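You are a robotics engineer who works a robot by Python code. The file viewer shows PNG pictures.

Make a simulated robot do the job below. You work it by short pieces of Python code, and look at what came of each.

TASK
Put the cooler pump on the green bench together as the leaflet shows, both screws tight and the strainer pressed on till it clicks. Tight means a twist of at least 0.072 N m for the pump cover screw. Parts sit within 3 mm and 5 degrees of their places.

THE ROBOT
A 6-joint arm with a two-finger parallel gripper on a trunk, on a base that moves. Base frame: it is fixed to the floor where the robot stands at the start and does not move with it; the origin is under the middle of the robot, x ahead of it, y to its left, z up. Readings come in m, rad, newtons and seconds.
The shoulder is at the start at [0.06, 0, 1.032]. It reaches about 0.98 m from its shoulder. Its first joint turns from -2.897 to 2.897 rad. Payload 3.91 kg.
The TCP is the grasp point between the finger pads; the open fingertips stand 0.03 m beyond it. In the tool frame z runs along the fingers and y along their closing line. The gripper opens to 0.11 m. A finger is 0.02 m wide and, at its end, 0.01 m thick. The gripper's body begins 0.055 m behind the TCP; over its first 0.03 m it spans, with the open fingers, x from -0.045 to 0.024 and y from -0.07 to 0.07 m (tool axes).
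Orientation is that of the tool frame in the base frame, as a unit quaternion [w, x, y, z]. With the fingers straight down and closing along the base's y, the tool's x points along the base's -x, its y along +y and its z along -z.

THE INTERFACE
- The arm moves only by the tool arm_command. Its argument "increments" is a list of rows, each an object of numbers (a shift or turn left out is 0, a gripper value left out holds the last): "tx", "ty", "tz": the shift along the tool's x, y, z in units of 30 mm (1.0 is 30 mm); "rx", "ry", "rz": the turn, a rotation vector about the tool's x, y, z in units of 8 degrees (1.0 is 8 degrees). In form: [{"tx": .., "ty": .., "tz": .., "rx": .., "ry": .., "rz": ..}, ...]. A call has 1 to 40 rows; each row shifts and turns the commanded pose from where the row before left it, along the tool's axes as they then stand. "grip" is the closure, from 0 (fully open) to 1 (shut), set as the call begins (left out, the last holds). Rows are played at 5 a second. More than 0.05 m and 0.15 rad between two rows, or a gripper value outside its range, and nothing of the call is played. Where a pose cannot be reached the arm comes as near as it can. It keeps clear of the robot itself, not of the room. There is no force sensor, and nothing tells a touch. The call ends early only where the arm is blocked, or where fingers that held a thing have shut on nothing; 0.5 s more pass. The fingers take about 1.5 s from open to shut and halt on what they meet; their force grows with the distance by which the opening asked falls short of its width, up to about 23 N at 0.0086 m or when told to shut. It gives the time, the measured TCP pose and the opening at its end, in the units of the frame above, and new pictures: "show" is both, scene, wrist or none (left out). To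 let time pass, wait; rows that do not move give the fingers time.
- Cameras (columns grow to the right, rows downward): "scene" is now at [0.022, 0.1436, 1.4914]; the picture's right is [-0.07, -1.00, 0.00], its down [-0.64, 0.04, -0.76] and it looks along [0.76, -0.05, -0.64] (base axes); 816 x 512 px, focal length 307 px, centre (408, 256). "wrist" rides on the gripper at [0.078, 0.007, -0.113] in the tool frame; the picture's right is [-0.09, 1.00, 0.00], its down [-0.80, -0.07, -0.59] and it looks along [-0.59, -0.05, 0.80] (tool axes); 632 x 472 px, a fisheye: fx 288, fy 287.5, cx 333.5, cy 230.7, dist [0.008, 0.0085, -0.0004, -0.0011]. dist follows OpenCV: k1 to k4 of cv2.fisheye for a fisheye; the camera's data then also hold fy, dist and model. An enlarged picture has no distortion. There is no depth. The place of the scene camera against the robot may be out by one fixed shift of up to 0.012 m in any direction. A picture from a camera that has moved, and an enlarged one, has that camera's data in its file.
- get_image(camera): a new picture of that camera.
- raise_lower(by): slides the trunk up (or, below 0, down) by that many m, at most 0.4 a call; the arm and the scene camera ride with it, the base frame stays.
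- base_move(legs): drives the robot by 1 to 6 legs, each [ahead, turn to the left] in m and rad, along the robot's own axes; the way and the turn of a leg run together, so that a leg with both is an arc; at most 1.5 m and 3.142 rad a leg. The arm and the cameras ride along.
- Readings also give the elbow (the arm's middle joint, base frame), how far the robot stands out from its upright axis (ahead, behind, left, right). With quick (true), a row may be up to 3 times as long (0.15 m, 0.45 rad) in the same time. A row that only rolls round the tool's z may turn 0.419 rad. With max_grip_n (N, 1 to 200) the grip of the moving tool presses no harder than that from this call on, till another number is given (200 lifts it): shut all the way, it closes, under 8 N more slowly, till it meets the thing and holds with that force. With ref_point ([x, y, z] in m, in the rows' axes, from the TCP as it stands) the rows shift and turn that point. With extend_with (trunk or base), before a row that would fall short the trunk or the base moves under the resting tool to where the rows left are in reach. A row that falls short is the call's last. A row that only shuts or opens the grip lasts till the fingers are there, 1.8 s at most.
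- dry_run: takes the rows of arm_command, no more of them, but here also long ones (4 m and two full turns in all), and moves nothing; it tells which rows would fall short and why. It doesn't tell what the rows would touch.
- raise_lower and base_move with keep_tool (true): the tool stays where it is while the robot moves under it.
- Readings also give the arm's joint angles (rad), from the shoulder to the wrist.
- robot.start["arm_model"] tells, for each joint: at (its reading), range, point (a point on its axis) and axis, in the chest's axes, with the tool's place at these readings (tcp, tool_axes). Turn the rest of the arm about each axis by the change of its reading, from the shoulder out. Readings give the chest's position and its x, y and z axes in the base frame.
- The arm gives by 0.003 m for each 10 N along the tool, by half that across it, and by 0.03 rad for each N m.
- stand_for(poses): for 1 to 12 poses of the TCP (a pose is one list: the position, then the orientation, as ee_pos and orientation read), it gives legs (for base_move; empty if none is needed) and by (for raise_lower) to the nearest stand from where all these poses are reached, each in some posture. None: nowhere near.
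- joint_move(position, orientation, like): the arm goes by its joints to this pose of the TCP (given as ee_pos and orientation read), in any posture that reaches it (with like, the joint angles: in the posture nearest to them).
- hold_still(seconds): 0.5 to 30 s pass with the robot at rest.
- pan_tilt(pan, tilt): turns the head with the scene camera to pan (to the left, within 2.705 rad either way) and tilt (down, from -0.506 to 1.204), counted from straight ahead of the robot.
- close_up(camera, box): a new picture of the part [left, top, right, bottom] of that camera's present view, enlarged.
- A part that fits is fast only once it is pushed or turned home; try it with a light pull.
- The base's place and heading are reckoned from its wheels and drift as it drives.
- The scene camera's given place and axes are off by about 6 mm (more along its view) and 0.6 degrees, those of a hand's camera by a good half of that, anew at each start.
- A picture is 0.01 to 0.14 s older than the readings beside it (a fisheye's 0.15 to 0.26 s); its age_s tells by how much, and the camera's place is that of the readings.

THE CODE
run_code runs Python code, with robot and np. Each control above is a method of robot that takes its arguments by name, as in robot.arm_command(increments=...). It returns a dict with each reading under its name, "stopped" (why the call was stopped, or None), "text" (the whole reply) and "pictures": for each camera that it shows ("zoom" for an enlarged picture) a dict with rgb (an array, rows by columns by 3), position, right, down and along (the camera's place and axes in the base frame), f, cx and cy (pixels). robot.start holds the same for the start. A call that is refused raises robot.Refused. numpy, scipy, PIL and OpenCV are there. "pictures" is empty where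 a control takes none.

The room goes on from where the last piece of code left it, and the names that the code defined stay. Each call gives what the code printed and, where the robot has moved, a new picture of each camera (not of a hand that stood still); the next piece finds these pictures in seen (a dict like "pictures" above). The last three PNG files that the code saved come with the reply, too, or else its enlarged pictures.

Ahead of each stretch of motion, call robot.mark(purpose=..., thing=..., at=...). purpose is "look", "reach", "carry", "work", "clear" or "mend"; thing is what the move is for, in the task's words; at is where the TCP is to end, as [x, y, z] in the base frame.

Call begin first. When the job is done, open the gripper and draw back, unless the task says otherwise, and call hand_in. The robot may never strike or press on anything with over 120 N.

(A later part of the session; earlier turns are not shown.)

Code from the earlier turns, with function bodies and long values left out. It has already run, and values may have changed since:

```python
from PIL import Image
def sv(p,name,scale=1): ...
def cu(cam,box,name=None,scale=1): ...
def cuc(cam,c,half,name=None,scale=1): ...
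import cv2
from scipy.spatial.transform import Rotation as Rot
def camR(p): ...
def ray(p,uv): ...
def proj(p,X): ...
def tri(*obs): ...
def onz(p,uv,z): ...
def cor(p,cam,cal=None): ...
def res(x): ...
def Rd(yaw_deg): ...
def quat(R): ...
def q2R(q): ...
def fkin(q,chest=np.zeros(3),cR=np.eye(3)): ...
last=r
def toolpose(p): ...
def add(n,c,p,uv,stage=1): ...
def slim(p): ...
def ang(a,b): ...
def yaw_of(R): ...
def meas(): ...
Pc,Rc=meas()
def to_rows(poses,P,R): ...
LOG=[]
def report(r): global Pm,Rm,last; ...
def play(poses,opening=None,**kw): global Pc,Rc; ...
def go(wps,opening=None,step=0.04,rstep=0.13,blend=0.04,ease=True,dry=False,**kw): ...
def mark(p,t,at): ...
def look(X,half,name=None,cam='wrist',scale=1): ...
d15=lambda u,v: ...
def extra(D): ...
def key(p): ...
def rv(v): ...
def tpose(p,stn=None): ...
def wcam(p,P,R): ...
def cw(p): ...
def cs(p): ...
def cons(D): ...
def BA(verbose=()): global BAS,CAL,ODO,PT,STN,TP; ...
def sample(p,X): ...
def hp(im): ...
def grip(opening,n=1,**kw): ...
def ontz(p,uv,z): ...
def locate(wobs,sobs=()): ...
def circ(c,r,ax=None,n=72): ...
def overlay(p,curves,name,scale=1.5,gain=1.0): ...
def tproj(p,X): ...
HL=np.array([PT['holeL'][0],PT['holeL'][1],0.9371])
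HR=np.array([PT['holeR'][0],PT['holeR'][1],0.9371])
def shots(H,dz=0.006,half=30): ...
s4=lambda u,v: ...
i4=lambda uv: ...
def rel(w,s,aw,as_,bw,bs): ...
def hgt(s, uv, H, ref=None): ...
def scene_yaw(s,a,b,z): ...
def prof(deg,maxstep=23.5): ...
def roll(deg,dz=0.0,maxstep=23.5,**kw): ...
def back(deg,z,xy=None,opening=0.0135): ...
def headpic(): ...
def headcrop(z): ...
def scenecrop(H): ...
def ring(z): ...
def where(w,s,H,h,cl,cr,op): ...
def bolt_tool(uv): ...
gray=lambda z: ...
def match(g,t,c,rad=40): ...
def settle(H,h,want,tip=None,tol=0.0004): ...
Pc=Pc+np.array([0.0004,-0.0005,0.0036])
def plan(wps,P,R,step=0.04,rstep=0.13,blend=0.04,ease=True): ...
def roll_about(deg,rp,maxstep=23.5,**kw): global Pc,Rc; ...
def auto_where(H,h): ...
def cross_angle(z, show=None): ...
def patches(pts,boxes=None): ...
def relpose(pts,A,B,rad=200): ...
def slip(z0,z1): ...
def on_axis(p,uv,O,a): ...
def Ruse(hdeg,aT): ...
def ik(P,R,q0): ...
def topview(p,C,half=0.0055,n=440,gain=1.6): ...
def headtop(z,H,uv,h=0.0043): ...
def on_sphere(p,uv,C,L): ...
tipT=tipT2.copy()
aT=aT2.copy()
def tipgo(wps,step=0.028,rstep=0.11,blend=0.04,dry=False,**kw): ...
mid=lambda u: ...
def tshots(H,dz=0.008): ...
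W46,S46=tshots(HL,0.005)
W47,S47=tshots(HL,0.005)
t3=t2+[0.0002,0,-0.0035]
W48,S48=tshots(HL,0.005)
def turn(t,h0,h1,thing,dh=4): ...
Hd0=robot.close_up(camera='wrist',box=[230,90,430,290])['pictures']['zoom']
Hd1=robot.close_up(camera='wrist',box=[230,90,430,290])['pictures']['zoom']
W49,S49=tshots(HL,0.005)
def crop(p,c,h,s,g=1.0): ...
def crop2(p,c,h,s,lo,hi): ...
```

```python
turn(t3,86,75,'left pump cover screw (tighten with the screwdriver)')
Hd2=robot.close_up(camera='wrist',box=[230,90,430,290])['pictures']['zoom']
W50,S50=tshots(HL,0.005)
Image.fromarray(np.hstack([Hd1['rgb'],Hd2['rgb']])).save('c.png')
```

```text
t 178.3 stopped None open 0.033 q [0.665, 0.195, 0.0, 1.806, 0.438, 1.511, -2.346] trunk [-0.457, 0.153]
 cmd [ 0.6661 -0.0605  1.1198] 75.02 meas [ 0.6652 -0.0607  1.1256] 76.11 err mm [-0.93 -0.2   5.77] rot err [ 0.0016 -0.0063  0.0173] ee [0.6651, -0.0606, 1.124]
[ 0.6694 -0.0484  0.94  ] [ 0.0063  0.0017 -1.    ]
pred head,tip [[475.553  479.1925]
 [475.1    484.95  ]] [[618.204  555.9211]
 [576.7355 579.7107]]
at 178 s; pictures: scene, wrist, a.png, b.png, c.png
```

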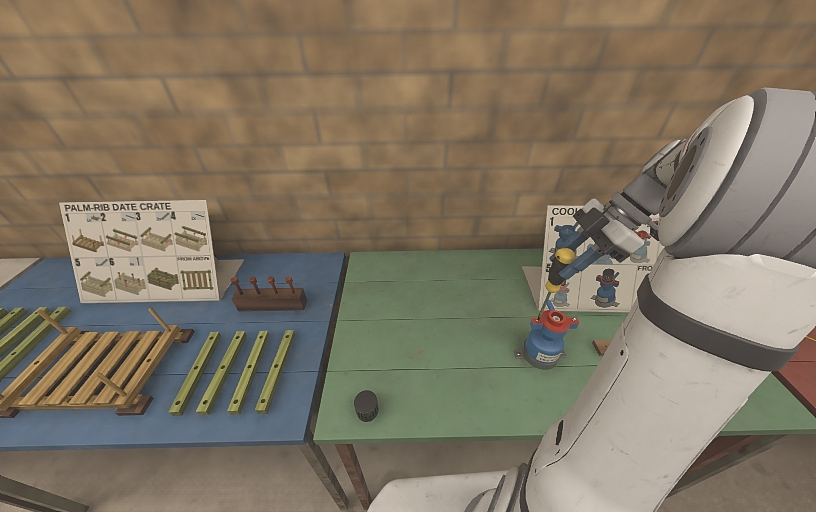

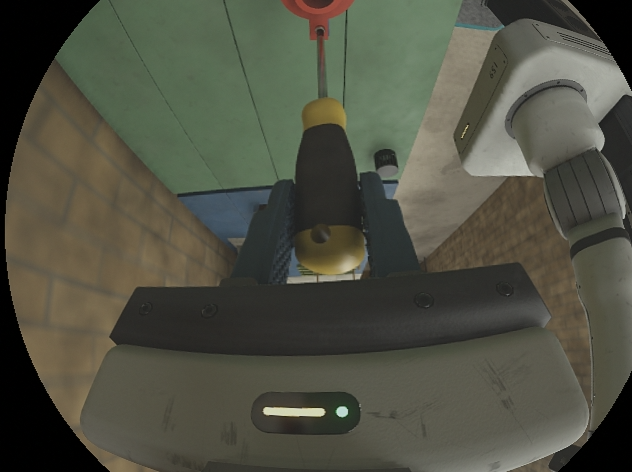

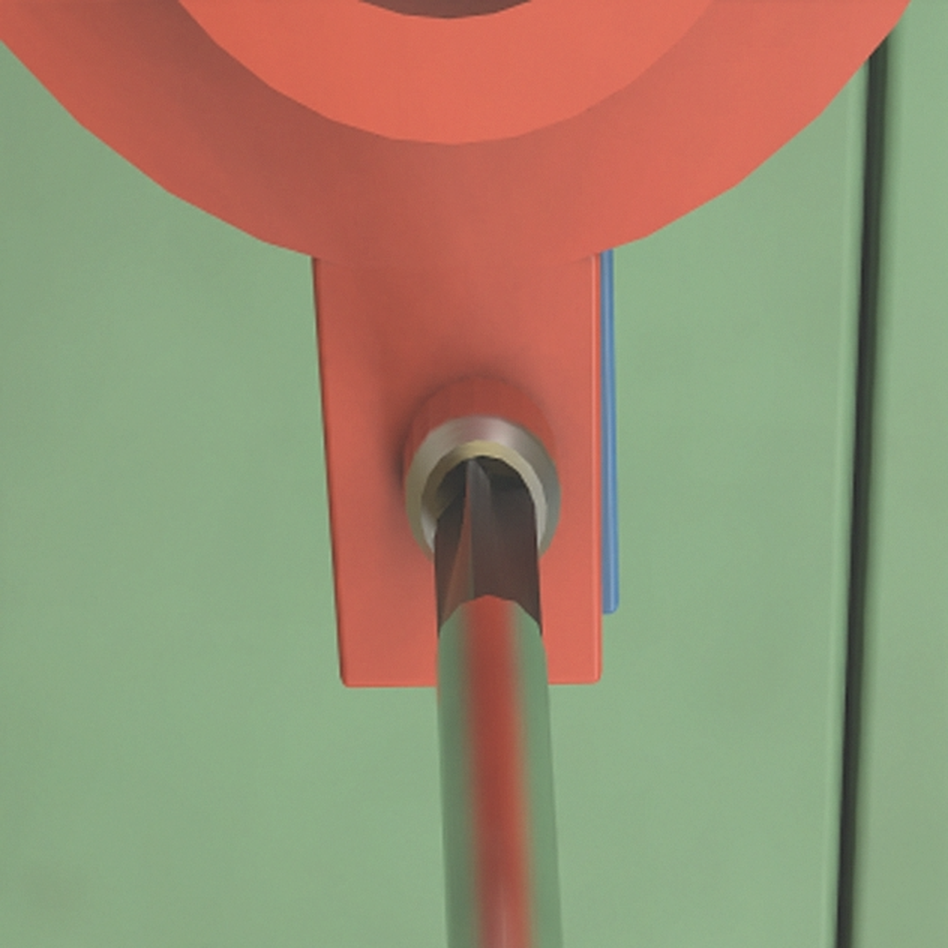

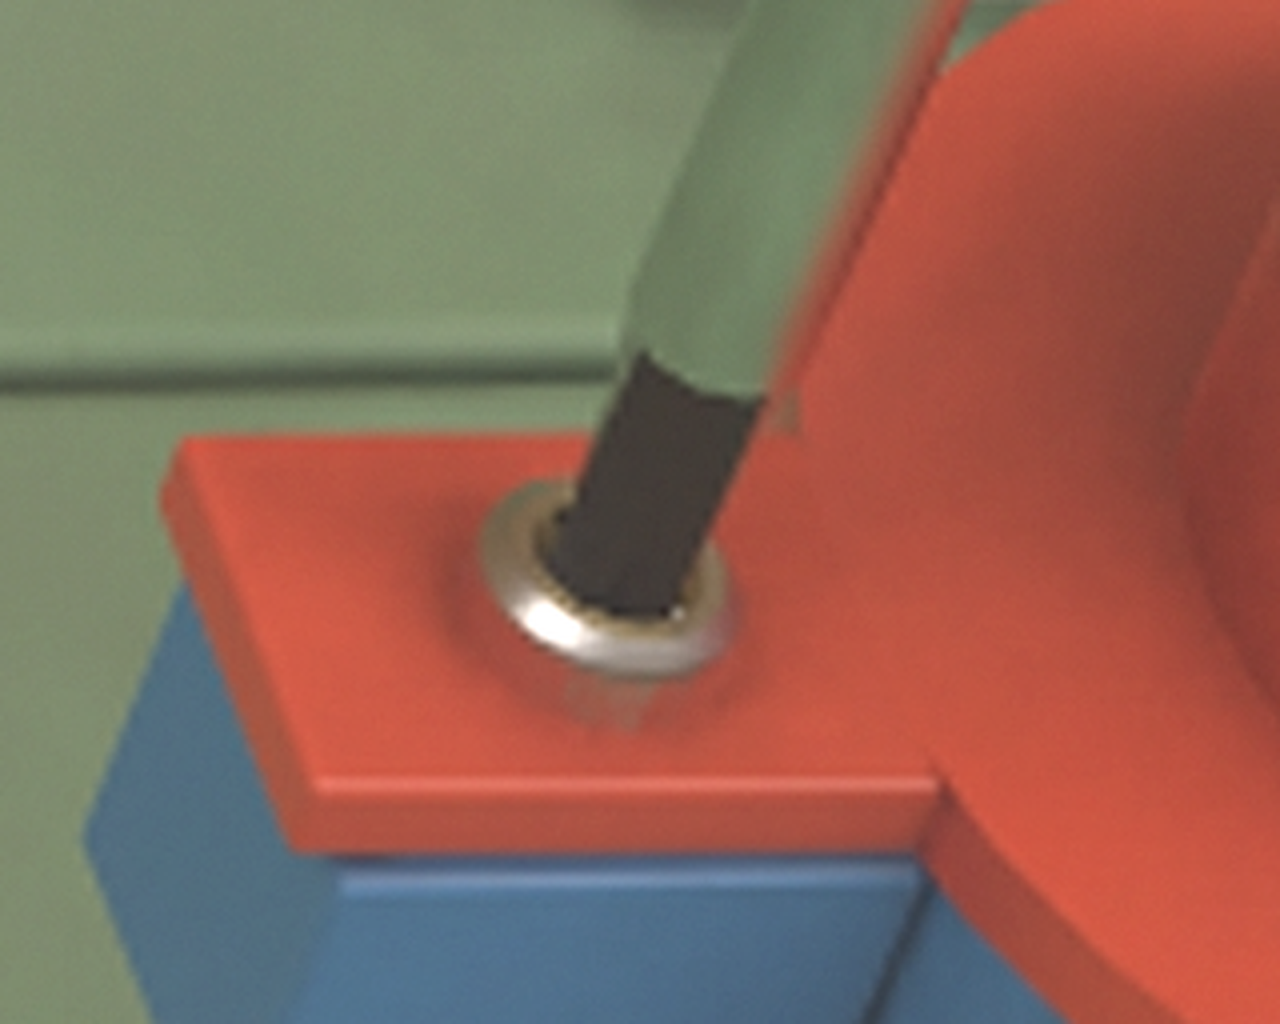

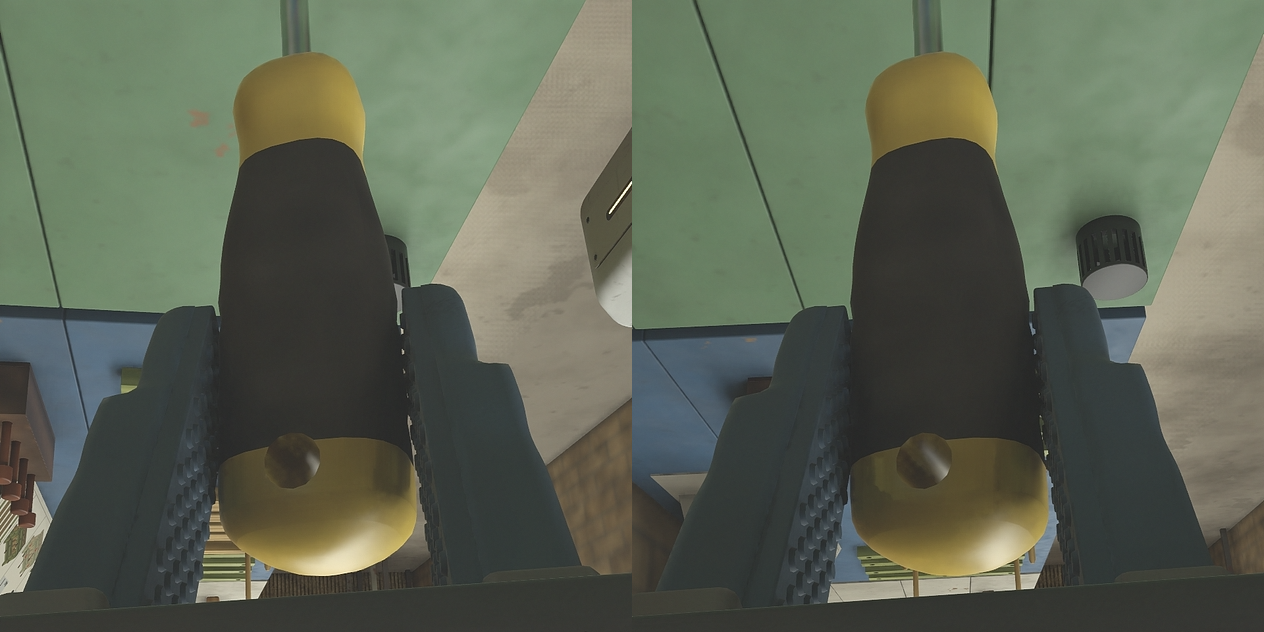

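```python
Image.fromarray(np.hstack([crop2(W48,d15(481,470),50,6,20,85),crop2(W49,d15(465,468),50,6,20,85),crop2(W50,d15(483,505),50,6,15,75)])).save('a.png')
Image.fromarray(np.hstack([crop(W48,d15(481,460),80,4,0.7),crop(W49,d15(465,458),80,4,0.7),crop(W50,d15(483,495),80,4,0.7)])).save('b.png')
Wstr=robot.close_up(camera='wrist',box=[356,134,416,194])['pictures']['zoom']; Image.fromarray(Wstr['rgb']).save('c.png')
```

```text
at 178 s; pictures: a.png, b.png, c.png
```

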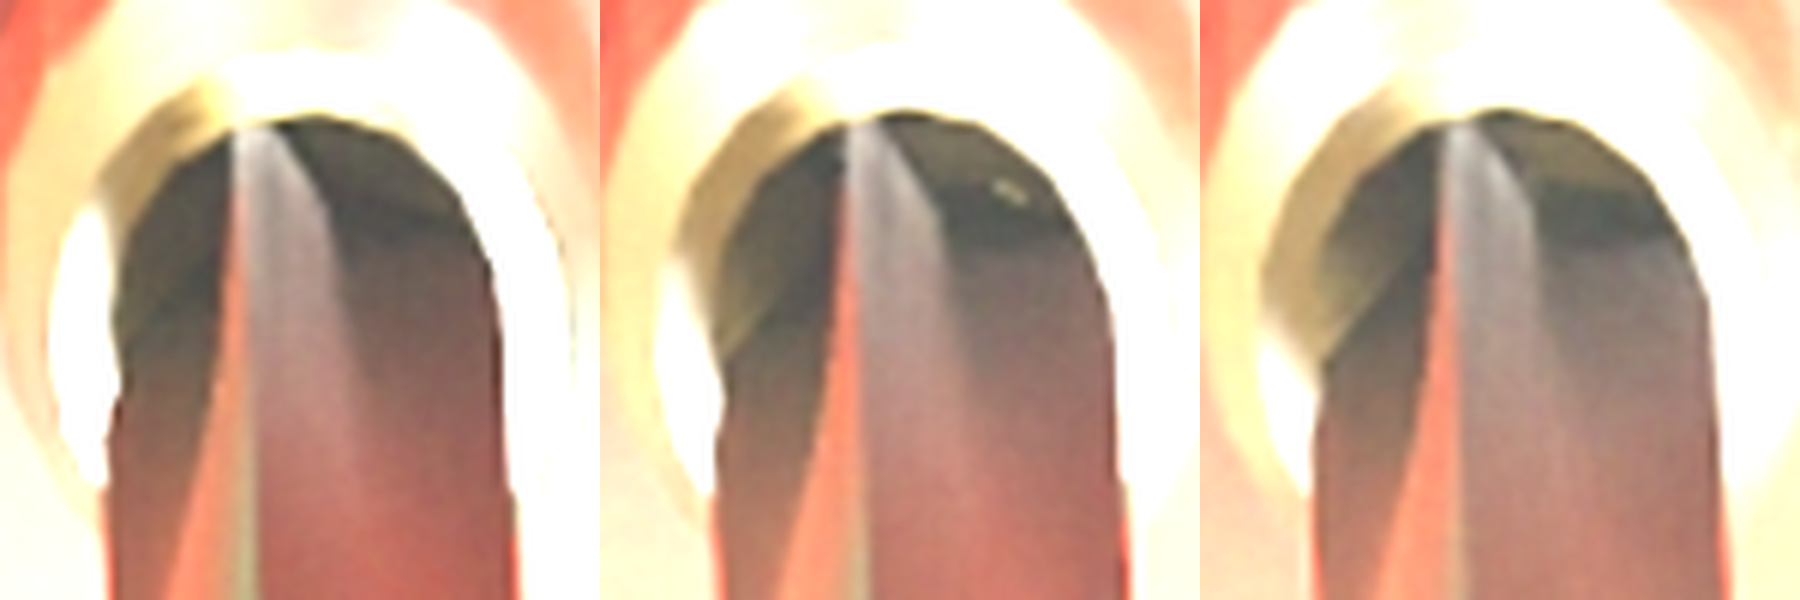

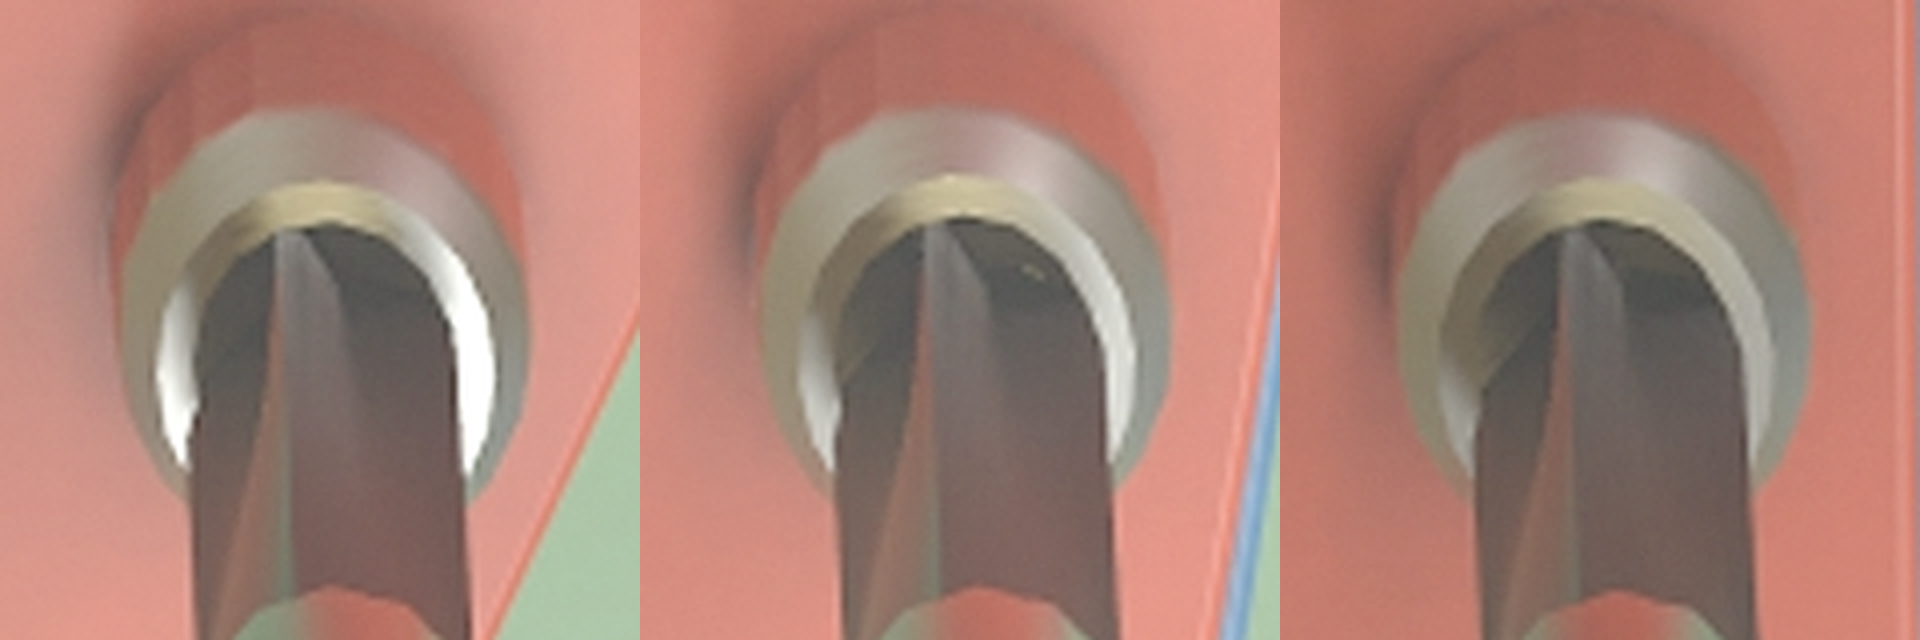

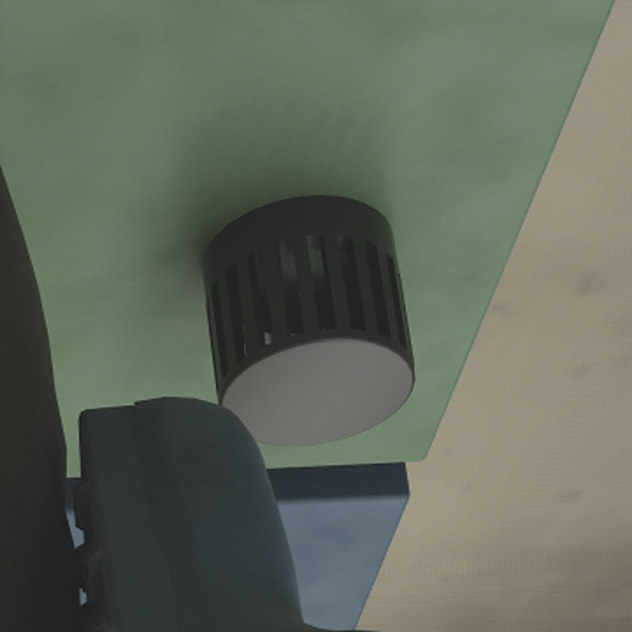

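```python
prev=None
for L in LOG:
    t,P,R,Pm_,Rm_,op,q=L
    e=Rot.from_matrix(Rm_@R.T).as_rotvec()
    if prev is not None:
        d=Rot.from_matrix(R@prev[2].T).as_rotvec(); print(t,round(t-prev[0],1),'dz',round(np.degrees(d[2]),1),'op',op,'err',np.round(e*1000,1),'dq7',round(q[6]-prev[6][6],3))
    prev=L
```

```text
12.0 1.4 dz 0.0 op 0.0304 err [0.3 0.7 3.9] dq7 -0.002
14.5 2.5 dz 0.0 op 0.0364 err [1.  0.1 1.6] dq7 -0.112
15.9 1.4 dz 0.0 op 0.0151 err [-0.5  0.7  2.1] dq7 0.0
19.8 3.9 dz 30.0 op 0.0151 err [-0.6  4.   1.3] dq7 -1.139
21.1 1.3 dz -0.3 op 0.0151 err [-3.2 -1.7 -2.5] dq7 0.012
22.6 1.5 dz 0.0 op 0.0151 err [-0.8 -1.2 -3. ] dq7 -0.004
23.9 1.3 dz 0.0 op 0.0151 err [-3.6 -2.6 -3.5] dq7 0.002
25.6 1.7 dz 0.0 op 0.0214 err [-4.4 -3.2 -3.2] dq7 -0.002
28.9 3.3 dz -37.1 op 0.056 err [-2.1 -1.1  1.7] dq7 1.102
30.3 1.4 dz -0.0 op 0.0467 err [-3.3 -0.3  1.6] dq7 -0.002
31.5 1.2 dz 0.0 op 0.0354 err [-3.1  0.7  1.7] dq7 0.0
35.2 3.7 dz 7.2 op 0.0353 err [-3.9  3.7 -5.3] dq7 -0.571
36.4 1.2 dz 0.0 op 0.0353 err [-2.   4.  -2.7] dq7 0.0
37.8 1.4 dz -0.0 op 0.0354 err [-2.3  1.1 -3.1] dq7 -0.003
39.4 1.6 dz 0.0 op 0.044 err [-1.   1.  -4.7] dq7 0.0
42.6 3.2 dz 89.8 op 0.0221 err [ 2.   1.8 -5.3] dq7 -1.854
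43.6 1.0 dz 0.0 op 0.016 err [0.5 2.8 3.1] dq7 -0.007
45.0 1.4 dz 0.0 op 0.0085 err [1.2 1.7 5. ] dq7 0.0
48.4 3.4 dz 54.0 op 0.0085 err [-2.2 -1.5  1.1] dq7 -0.572
49.4 1.0 dz -0.0 op 0.0085 err [-2.5 -1.1  0.7] dq7 0.005
50.6 1.2 dz 0.0 op 0.0085 err [-2.6 -2.2  0.6] dq7 0.002
51.4 0.8 dz 0.0 op 0.0085 err [-2.2 -0.1  1.5] dq7 0.001
52.3 0.9 dz 0.0 op 0.0083 err [-5.3 -1.7  1.7] dq7 0.002
55.9 3.6 dz 30.0 op 0.0083 err [2.8 6.3 3.6] dq7 5.753
60.4 4.5 dz -27.0 op 0.013 err [-2.9  1.4 -0.1] dq7 -5.805
61.1 0.7 dz 0.0 op 0.0083 err [-3.4  2.2  2. ] dq7 0.0
65.3 4.2 dz 25.0 op 0.0084 err [-0.9  1.4  1.6] dq7 5.841
70.7 5.4 dz -25.0 op 0.0131 err [-1.6  5.8 -0.4] dq7 -5.836
71.4 0.7 dz 0.0 op 0.0082 err [-1.6  4.2  0. ] dq7 -0.002
75.1 3.7 dz 25.0 op 0.0082 err [-2.2  7.3  2. ] dq7 5.844
79.9 4.8 dz -25.0 op 0.0132 err [-2.1 -1.4  0.3] dq7 -5.852
80.5 0.6 dz 0.0 op 0.0132 err [ 0.7 -0.3 -1. ] dq7 0.001
81.2 0.7 dz 0.0 op 0.0082 err [-0.6 -2.3 -0.8] dq7 0.0
81.9 0.7 dz 0.0 op 0.0124 err [-1.5 -2.2 -1.7] dq7 0.0
82.5 0.6 dz 0.0 op 0.0124 err [-1.3 -0.7 -2.9] dq7 0.0
83.6 1.1 dz 0.0 op 0.0079 err [-1.   0.3 -2.7] dq7 0.0
87.4 3.8 dz 25.0 op 0.0079 err [-2.6 -1.2 -6.9] dq7 5.854
92.3 4.9 dz -25.0 op 0.0131 err [-3.2  2.5 -2.1] dq7 -5.85
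95.4 3.1 dz -30.0 op 0.017 err [1.6 1.1 1.7] dq7 0.089
96.3 0.9 dz 0.0 op 0.017 err [1.5 0.5 1.6] dq7 0.003
96.9 0.6 dz 0.0 op 0.017 err [1.7 0.7 1. ] dq7 -0.001
97.6 0.7 dz 0.0 op 0.0081 err [ 2.3 -0.8  2.7] dq7 -0.004
100.7 3.1 dz 20.0 op 0.0081 err [-1.2  3.3 -0.8] dq7 -0.089
101.6 0.9 dz 0.0 op 0.0081 err [-0.7  3.5  0.1] dq7 0.0
102.9 1.3 dz 0.0 op 0.0081 err [ 0.7  4.3 -0.5] dq7 0.002
103.8 0.9 dz 0.0 op 0.0081 err [-0.8  1.6 -1.2] dq7 -0.002
107.6 3.8 dz 25.0 op 0.0081 err [-3.7 -1.1 -2.1] dq7 5.85
112.5 4.9 dz -25.0 op 0.0127 err [ 1.2  3.9 -1.1] dq7 -5.846
113.1 0.6 dz 0.0 op 0.0127 err [-0.4  4.7 -1.7] dq7 0.001
114.1 1.0 dz 0.0 op 0.0083 err [-1.2  5.6 -2.8] dq7 -0.001
117.8 3.7 dz 25.0 op 0.0083 err [-2.9  1.7 -1.7] dq7 5.848
122.3 4.5 dz -25.0 op 0.013 err [-1.5  3.3 -1. ] dq7 -5.848
123.0 0.7 dz 0.0 op 0.0134 err [-1.1  4.4 -3.8] dq7 0.003
123.7 0.7 dz 0.0 op 0.0083 err [-1.5  5.3 -3.7] dq7 0.0
127.8 4.1 dz 25.0 op 0.0082 err [-3.4  5.9  5.7] dq7 5.838
133.3 5.5 dz -25.0 op 0.013 err [0.9 1.1 0.1] dq7 -5.843
134.0 0.7 dz 0.0 op 0.0081 err [-1.4  3.2  2.5] dq7 0.0
137.7 3.7 dz 25.0 op 0.0077 err [-5.2  4.  -3. ] dq7 5.852
142.3 4.6 dz -25.0 op 0.0137 err [1.1 2.2 1.2] dq7 -5.859
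142.8 0.5 dz 0.0 op 0.0137 err [ 1.6  2.9 -0.6] dq7 0.003
143.5 0.7 dz 0.0 op 0.0082 err [ 2.3  1.8 -0.1] dq7 0.0
147.2 3.7 dz 25.0 op 0.008 err [-1.8  3.5 -1.1] dq7 5.852
148.0 0.8 dz -4.0 op 0.008 err [-4.7  2.6 -0.2] dq7 0.074
148.9 0.9 dz 0.0 op 0.0137 err [2.6 0.6 0. ] dq7 -0.009
153.0 4.1 dz -11.0 op 0.0137 err [-2.1  2.6  3.4] dq7 -5.918
153.9 0.9 dz 0.0 op 0.0137 err [-2.2  2.2  1.2] dq7 0.003
154.2 0.3 dz 0.0 op 0.0137 err [-2.2  2.2  1.1] dq7 0.0
155.0 0.8 dz 0.0 op 0.0079 err [-2.3  2.4  0.9] dq7 0.0
157.2 2.2 dz -150.0 op 0.0079 err [0.8 0.1 0.7] dq7 2.613
158.4 1.2 dz -20.0 op 0.0078 err [-3.  -1.6  0.7] dq7 0.352
159.2 0.8 dz 0.0 op 0.0078 err [ 0.9  3.7 -0.1] dq7 0.002
160.3 1.1 dz 0.0 op 0.0002 err [ 0.2 -1.5  1.6] dq7 -0.007
161.4 1.1 dz 3.0 op 0.0123 err [-2.2 -2.6  0.3] dq7 -0.038
165.7 4.3 dz 90.9 op 0.0585 err [ 0.1 -0.2 -0.2] dq7 -0.541
166.8 1.1 dz -0.0 op 0.0462 err [-1.3  0.1  0.7] dq7 0.021
167.6 0.8 dz 0.0 op 0.033 err [-1.3 -0.8  1.8] dq7 0.001
172.2 4.6 dz 34.8 op 0.033 err [-4.5  2.1  0.1] dq7 -2.15
173.3 1.1 dz 0.0 op 0.033 err [-4.7  0.2 -1.2] dq7 -0.01
174.6 1.3 dz 0.0 op 0.033 err [-3.8  2.7 -0.6] dq7 0.001
175.9 1.3 dz 0.0 op 0.033 err [-4.   3.6 -1.9] dq7 0.004
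177.4 1.5 dz -20.0 op 0.033 err [-0.8 -5.2 11.8] dq7 0.216
178.3 0.9 dz -11.0 op 0.033 err [ 1.6 -6.3 17.3] dq7 0.124
at 178 s; pictures: none, as the robot has not moved
```

```python
tR=np.array([HR[0]+0.0005,HR[1]+0.0007,0.9425])
R2=Ruse(67,aT)
mark('reach','right pump cover screw (screwdriver tip to its recess)',tR-R2@tipT)
tipgo([(np.array([t3[0],t3[1],0.946]),Ruse(76,aT)),(np.array([t3[0],t3[1],0.966]),Ruse(75,aT)),(np.array([tR[0],tR[1],0.966]),R2),(tR,R2)],step=0.012,blend=0.012)
print(Pm+Rm@tipT, Rm@aT)
WL51=look(HL+[0,0,0.004],14,None)
W51,S51=tshots(HR,0.005)
Image.fromarray(WL51['rgb']).save('c.png')
```

```text
t 181.4 stopped None open 0.033 q [0.815, 0.283, 0.0, 1.672, 0.433, 1.555, -2.321] trunk [-0.457, 0.153]
 cmd [ 0.6409 -0.1387  1.1282] 67.02 meas [ 0.6408 -0.1389  1.1275] 67.32 err mm [-0.09 -0.29 -0.63] rot err [0.0011 0.0012 0.0057] ee [0.6418, -0.1396, 1.1283]
[ 0.6454 -0.1274  0.9419] [-0.0012  0.0011 -1.    ]
pred head,tip [[486.7337 488.9272]
 [490.85   506.25  ]] [[631.8827 521.8709]
 [618.9618 515.4225]]
at 181 s; pictures: scene, wrist, a.png, b.png, c.png
```

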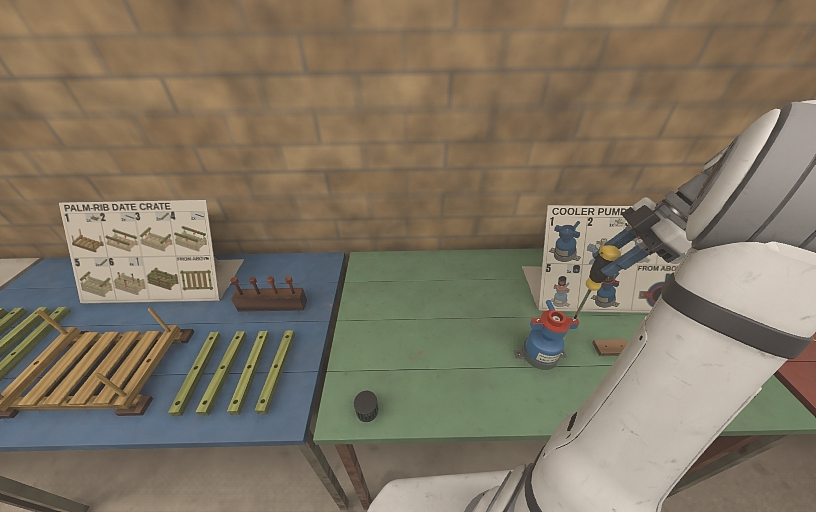

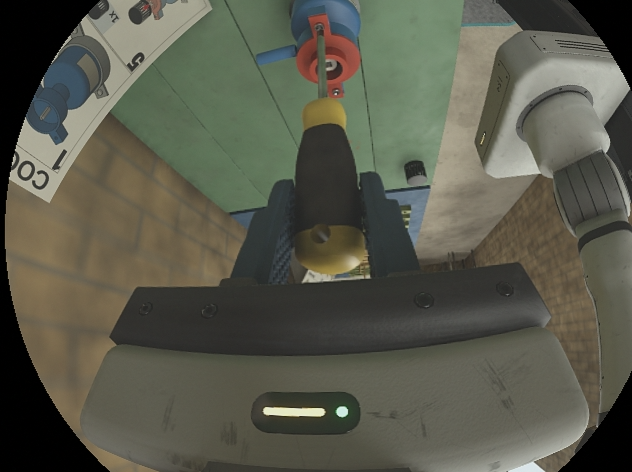

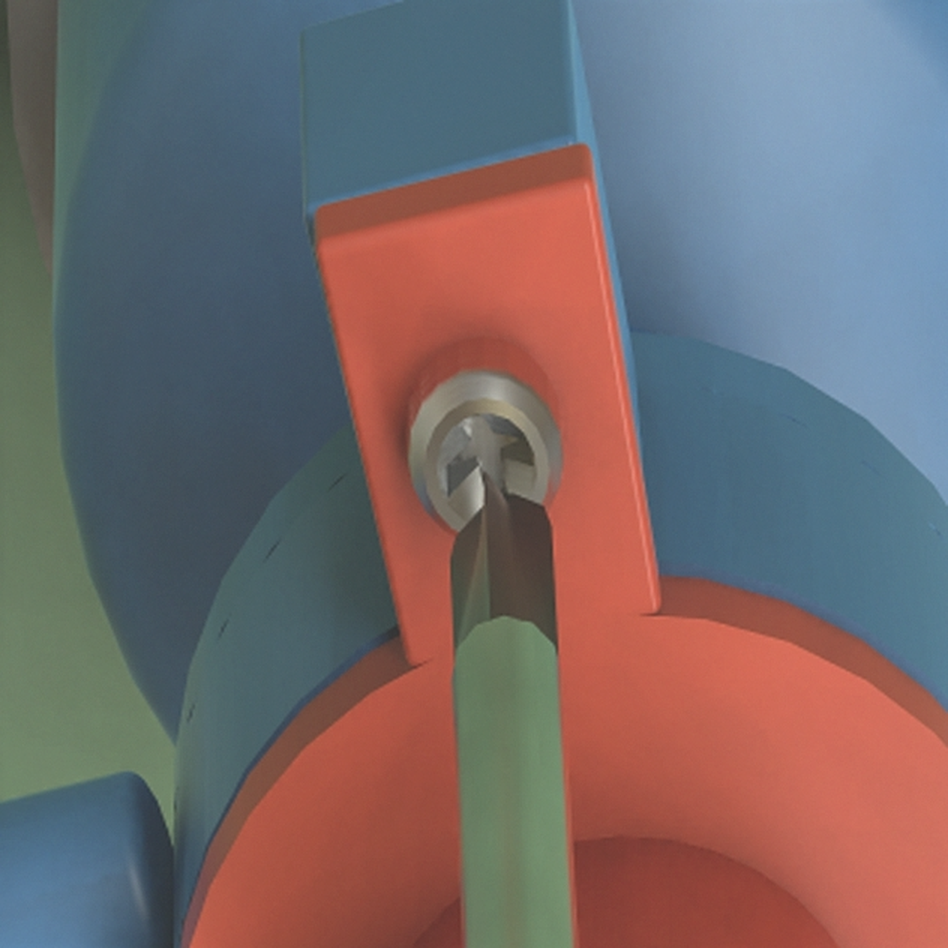

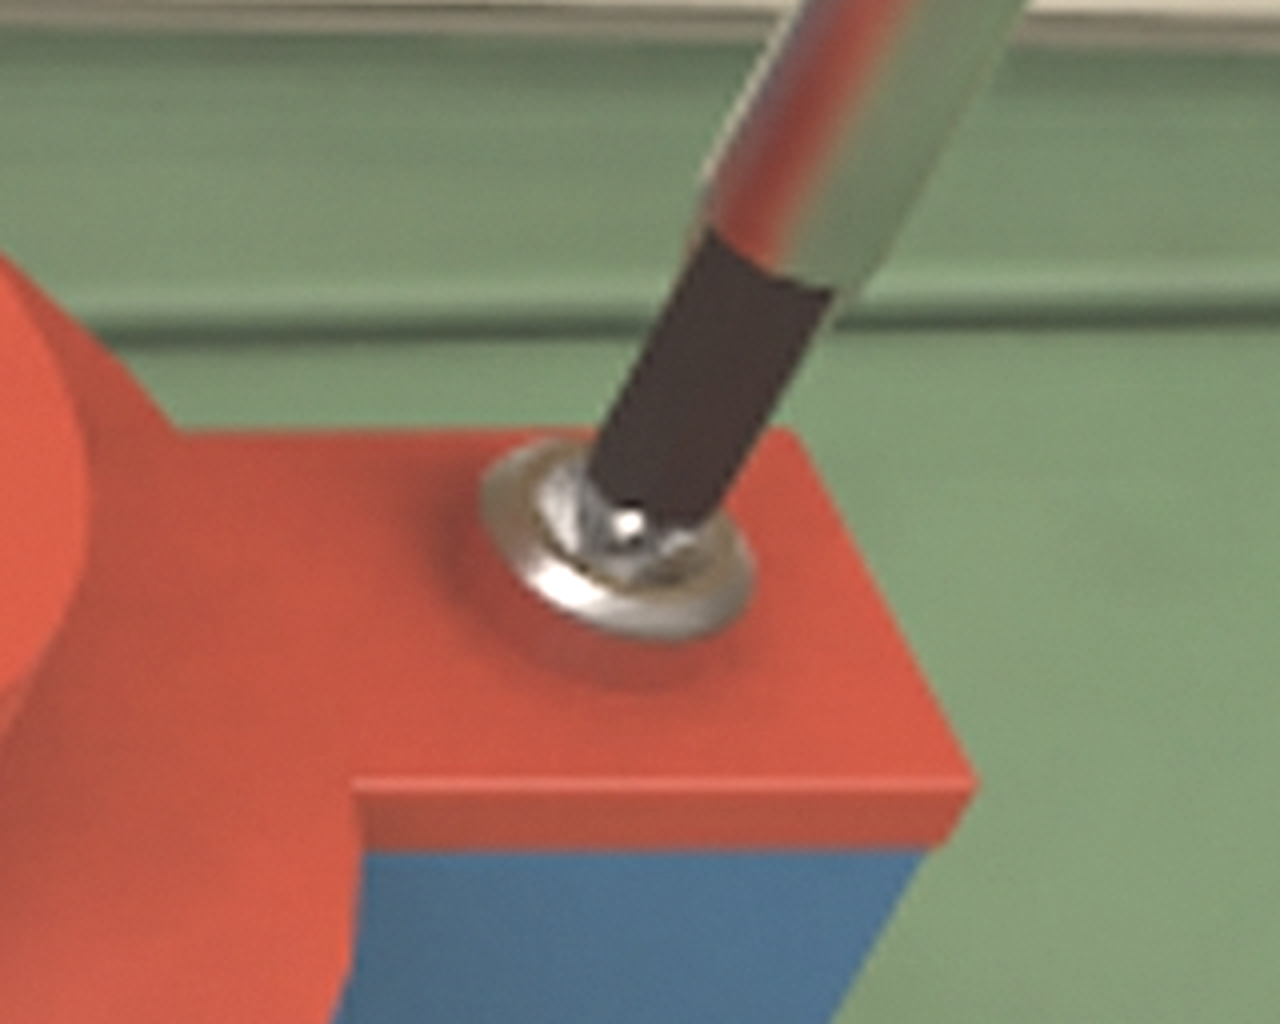

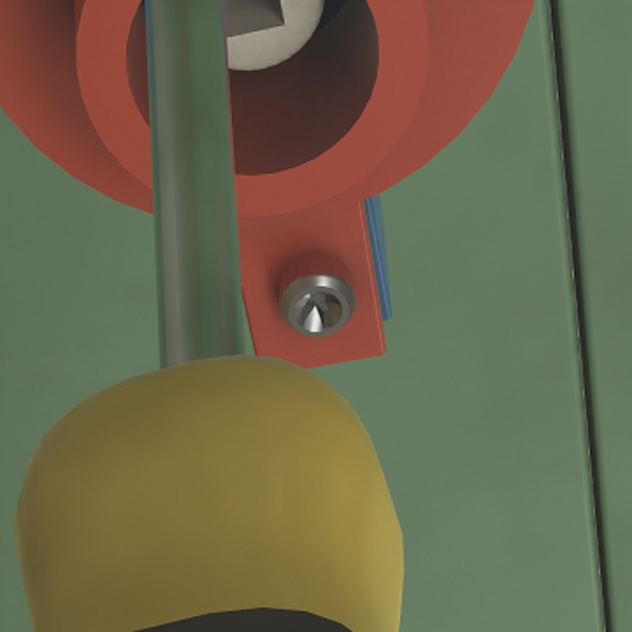

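```python
d=rel(W51,S51,d15(499,497),s4(647,502),d15(487,470),s4(630,522)); print(d)
for dz in [0.001,0.002,0.003]:
    a=onz(cw(W51),d15(499,497),0.9414+dz)-onz(cw(W51),d15(487,470),0.9414)
    b=onz(cs(S51),s4(647,502),0.9414+dz)-onz(cs(S51),s4(630,522),0.9414)
    print(a,b)
```

```text
(array([-0.0005,  0.0005,  0.002 ]), [0.0003, 0.0003], [0.0003, 0.0003])
[-0.0002  0.001   0.001 ] [-0.     -0.0003  0.001 ]
[-0.0004  0.0005  0.002 ] [-0.0005  0.0005  0.002 ]
[-0.0007  0.      0.003 ] [-0.0011  0.0014  0.003 ]
at 181 s; pictures: none, as the robot has not moved
```

```python
u1=tR+[0.0005,-0.0004,0]; u3=u1+[0,0,-0.0072]
mark('work','right pump cover screw (press the screwdriver in)',u3-R2@tipT)
play([(u1+[0,0,-z]-R2@tipT,R2) for z in [0.001,0.0022,0.0034,0.0046,0.0058,0.007,0.0072]])
print(Pm+Rm@tipT, Rm@aT)
W52,S52=tshots(HR,0.005)
```

```text
t 182.9 stopped None open 0.033 q [0.817, 0.29, 0.0, 1.676, 0.435, 1.548, -2.327] trunk [-0.457, 0.153]
 cmd [ 0.6414 -0.1391  1.121 ] 67.02 meas [ 0.6412 -0.1396  1.1232] 67.28 err mm [-0.18 -0.5   2.27] rot err [ 0.0037 -0.0008  0.0048] ee [0.6413, -0.1396, 1.1229]
[ 0.6461 -0.1275  0.9376] [ 0.0008  0.0037 -1.    ]
pred head,tip [[486.3413 488.5157]
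 [475.1    464.4   ]] [[628.1293 519.6773]
 [562.5319 570.7894]]
at 183 s; pictures: scene, wrist, a.png, b.png
```

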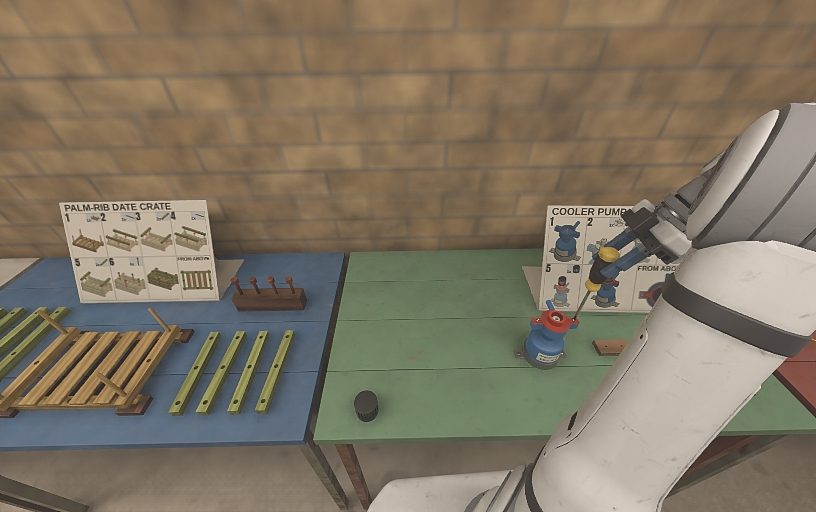

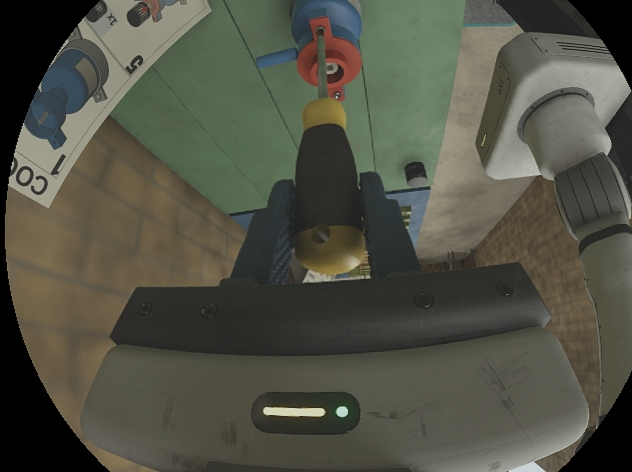

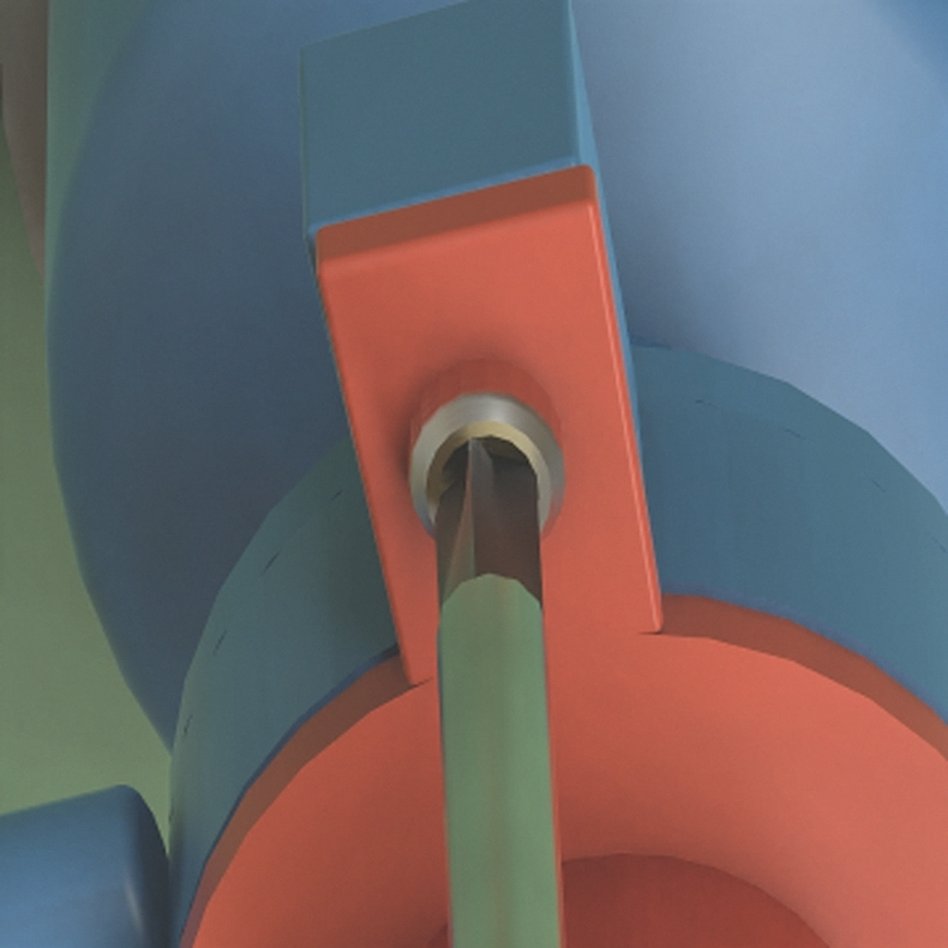

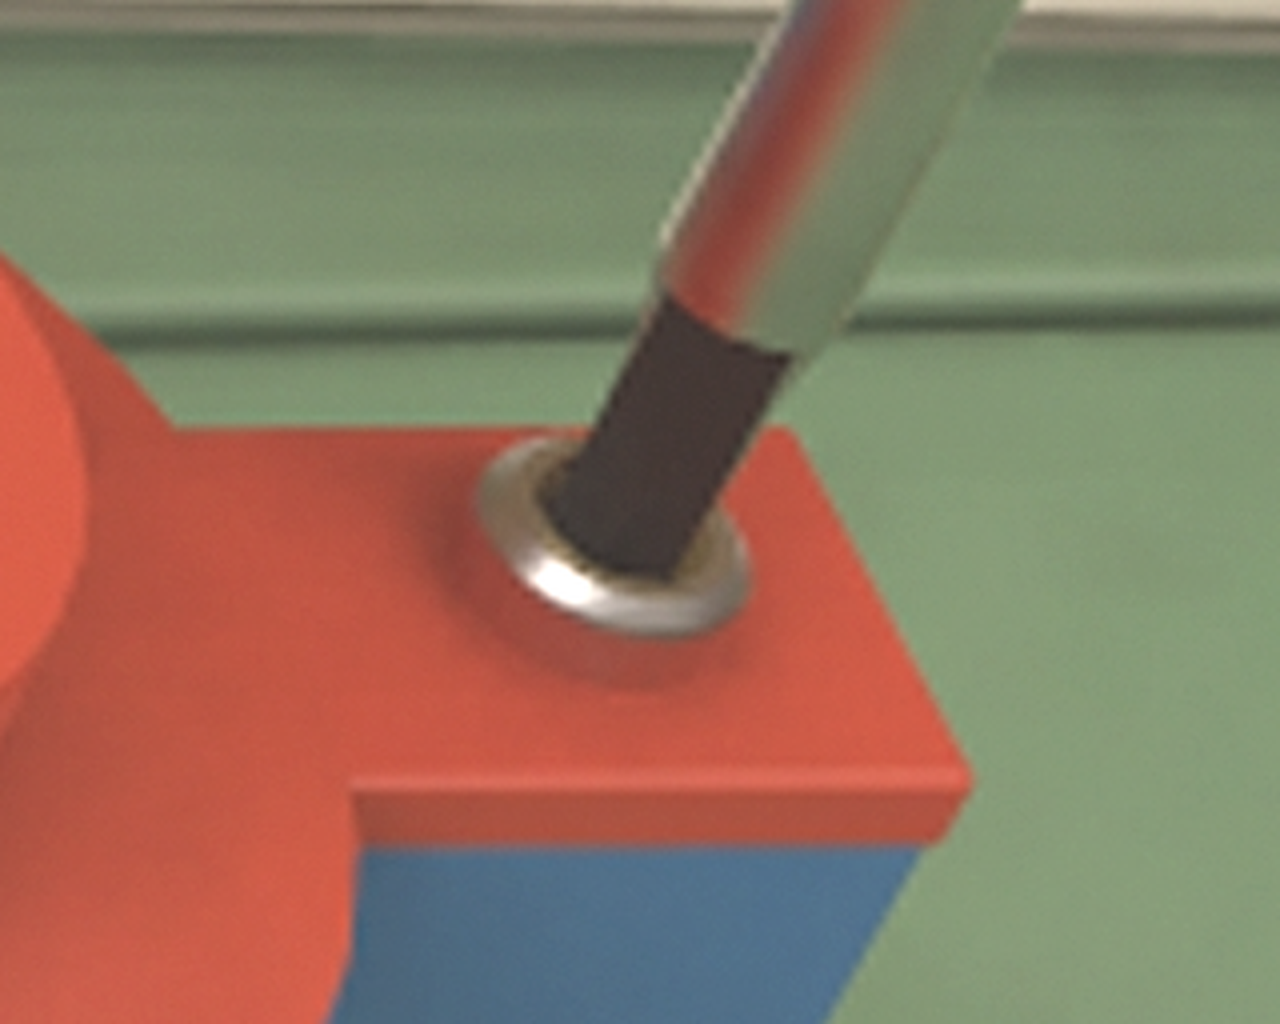

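```python
turn(u3,67,43,'right pump cover screw (tighten with the screwdriver)')
Hd3=robot.close_up(camera='wrist',box=[230,90,430,290])['pictures']['zoom']
F53=robot.get_image(camera='wrist')['pictures']['wrist']
W53,S53=tshots(HR,0.005)
Image.fromarray(np.hstack([Hd2['rgb'],Hd3['rgb']])).save('c.png'); print(last['text'])
```

```text
t 184.6 stopped None open 0.033 q [0.866, 0.183, 0.0, 1.822, 0.55, 1.356, -2.058] trunk [-0.457, 0.153]
 cmd [ 0.6372 -0.1361  1.121 ] 43.02 meas [ 0.6358 -0.1373  1.1236] 44.02 err mm [-1.41 -1.14  2.68] rot err [ 0.0003 -0.0057  0.0164] ee [0.6357, -0.1356, 1.1239]
[ 0.6457 -0.1286  0.938 ] [ 0.0057  0.0004 -1.    ]
pred head,tip [[474.812  480.5572]
 [459.35   443.85  ]] [[631.7012 516.5839]
 [604.6137 561.0602]]
time_s: 184.6
ee_pos: [0.6357, -0.1356, 1.1239]
orientation: [0.259, -0.361, 0.89, 0.102]
opening: 0.033
joint angles: [0.866, 0.183, 0.0, 1.822, 0.55, 1.356, -2.058]
elbow: [0.4007, 0.1019, 1.4169]
joints allow a turn about the tool's z of: [5.061, -0.873]
trunk travel left (down, up): [-0.457, 0.153]
robot x, y, heading: [0.2924, 0.2215, -0.239]
stands out: [0.46, 0.26, 0.263, 0.415]
chest position: [0.2929, 0.2162, 1.0317]
chest axes: [[0.9705, -0.2409, 0.0003], [0.2409, 0.9705, -0.0003], [-0.0002, 0.0003, 1.0]]
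head pan, tilt: [-0.066, 0.702]
at 185 s; pictures: scene, wrist, a.png, b.png, c.png
```

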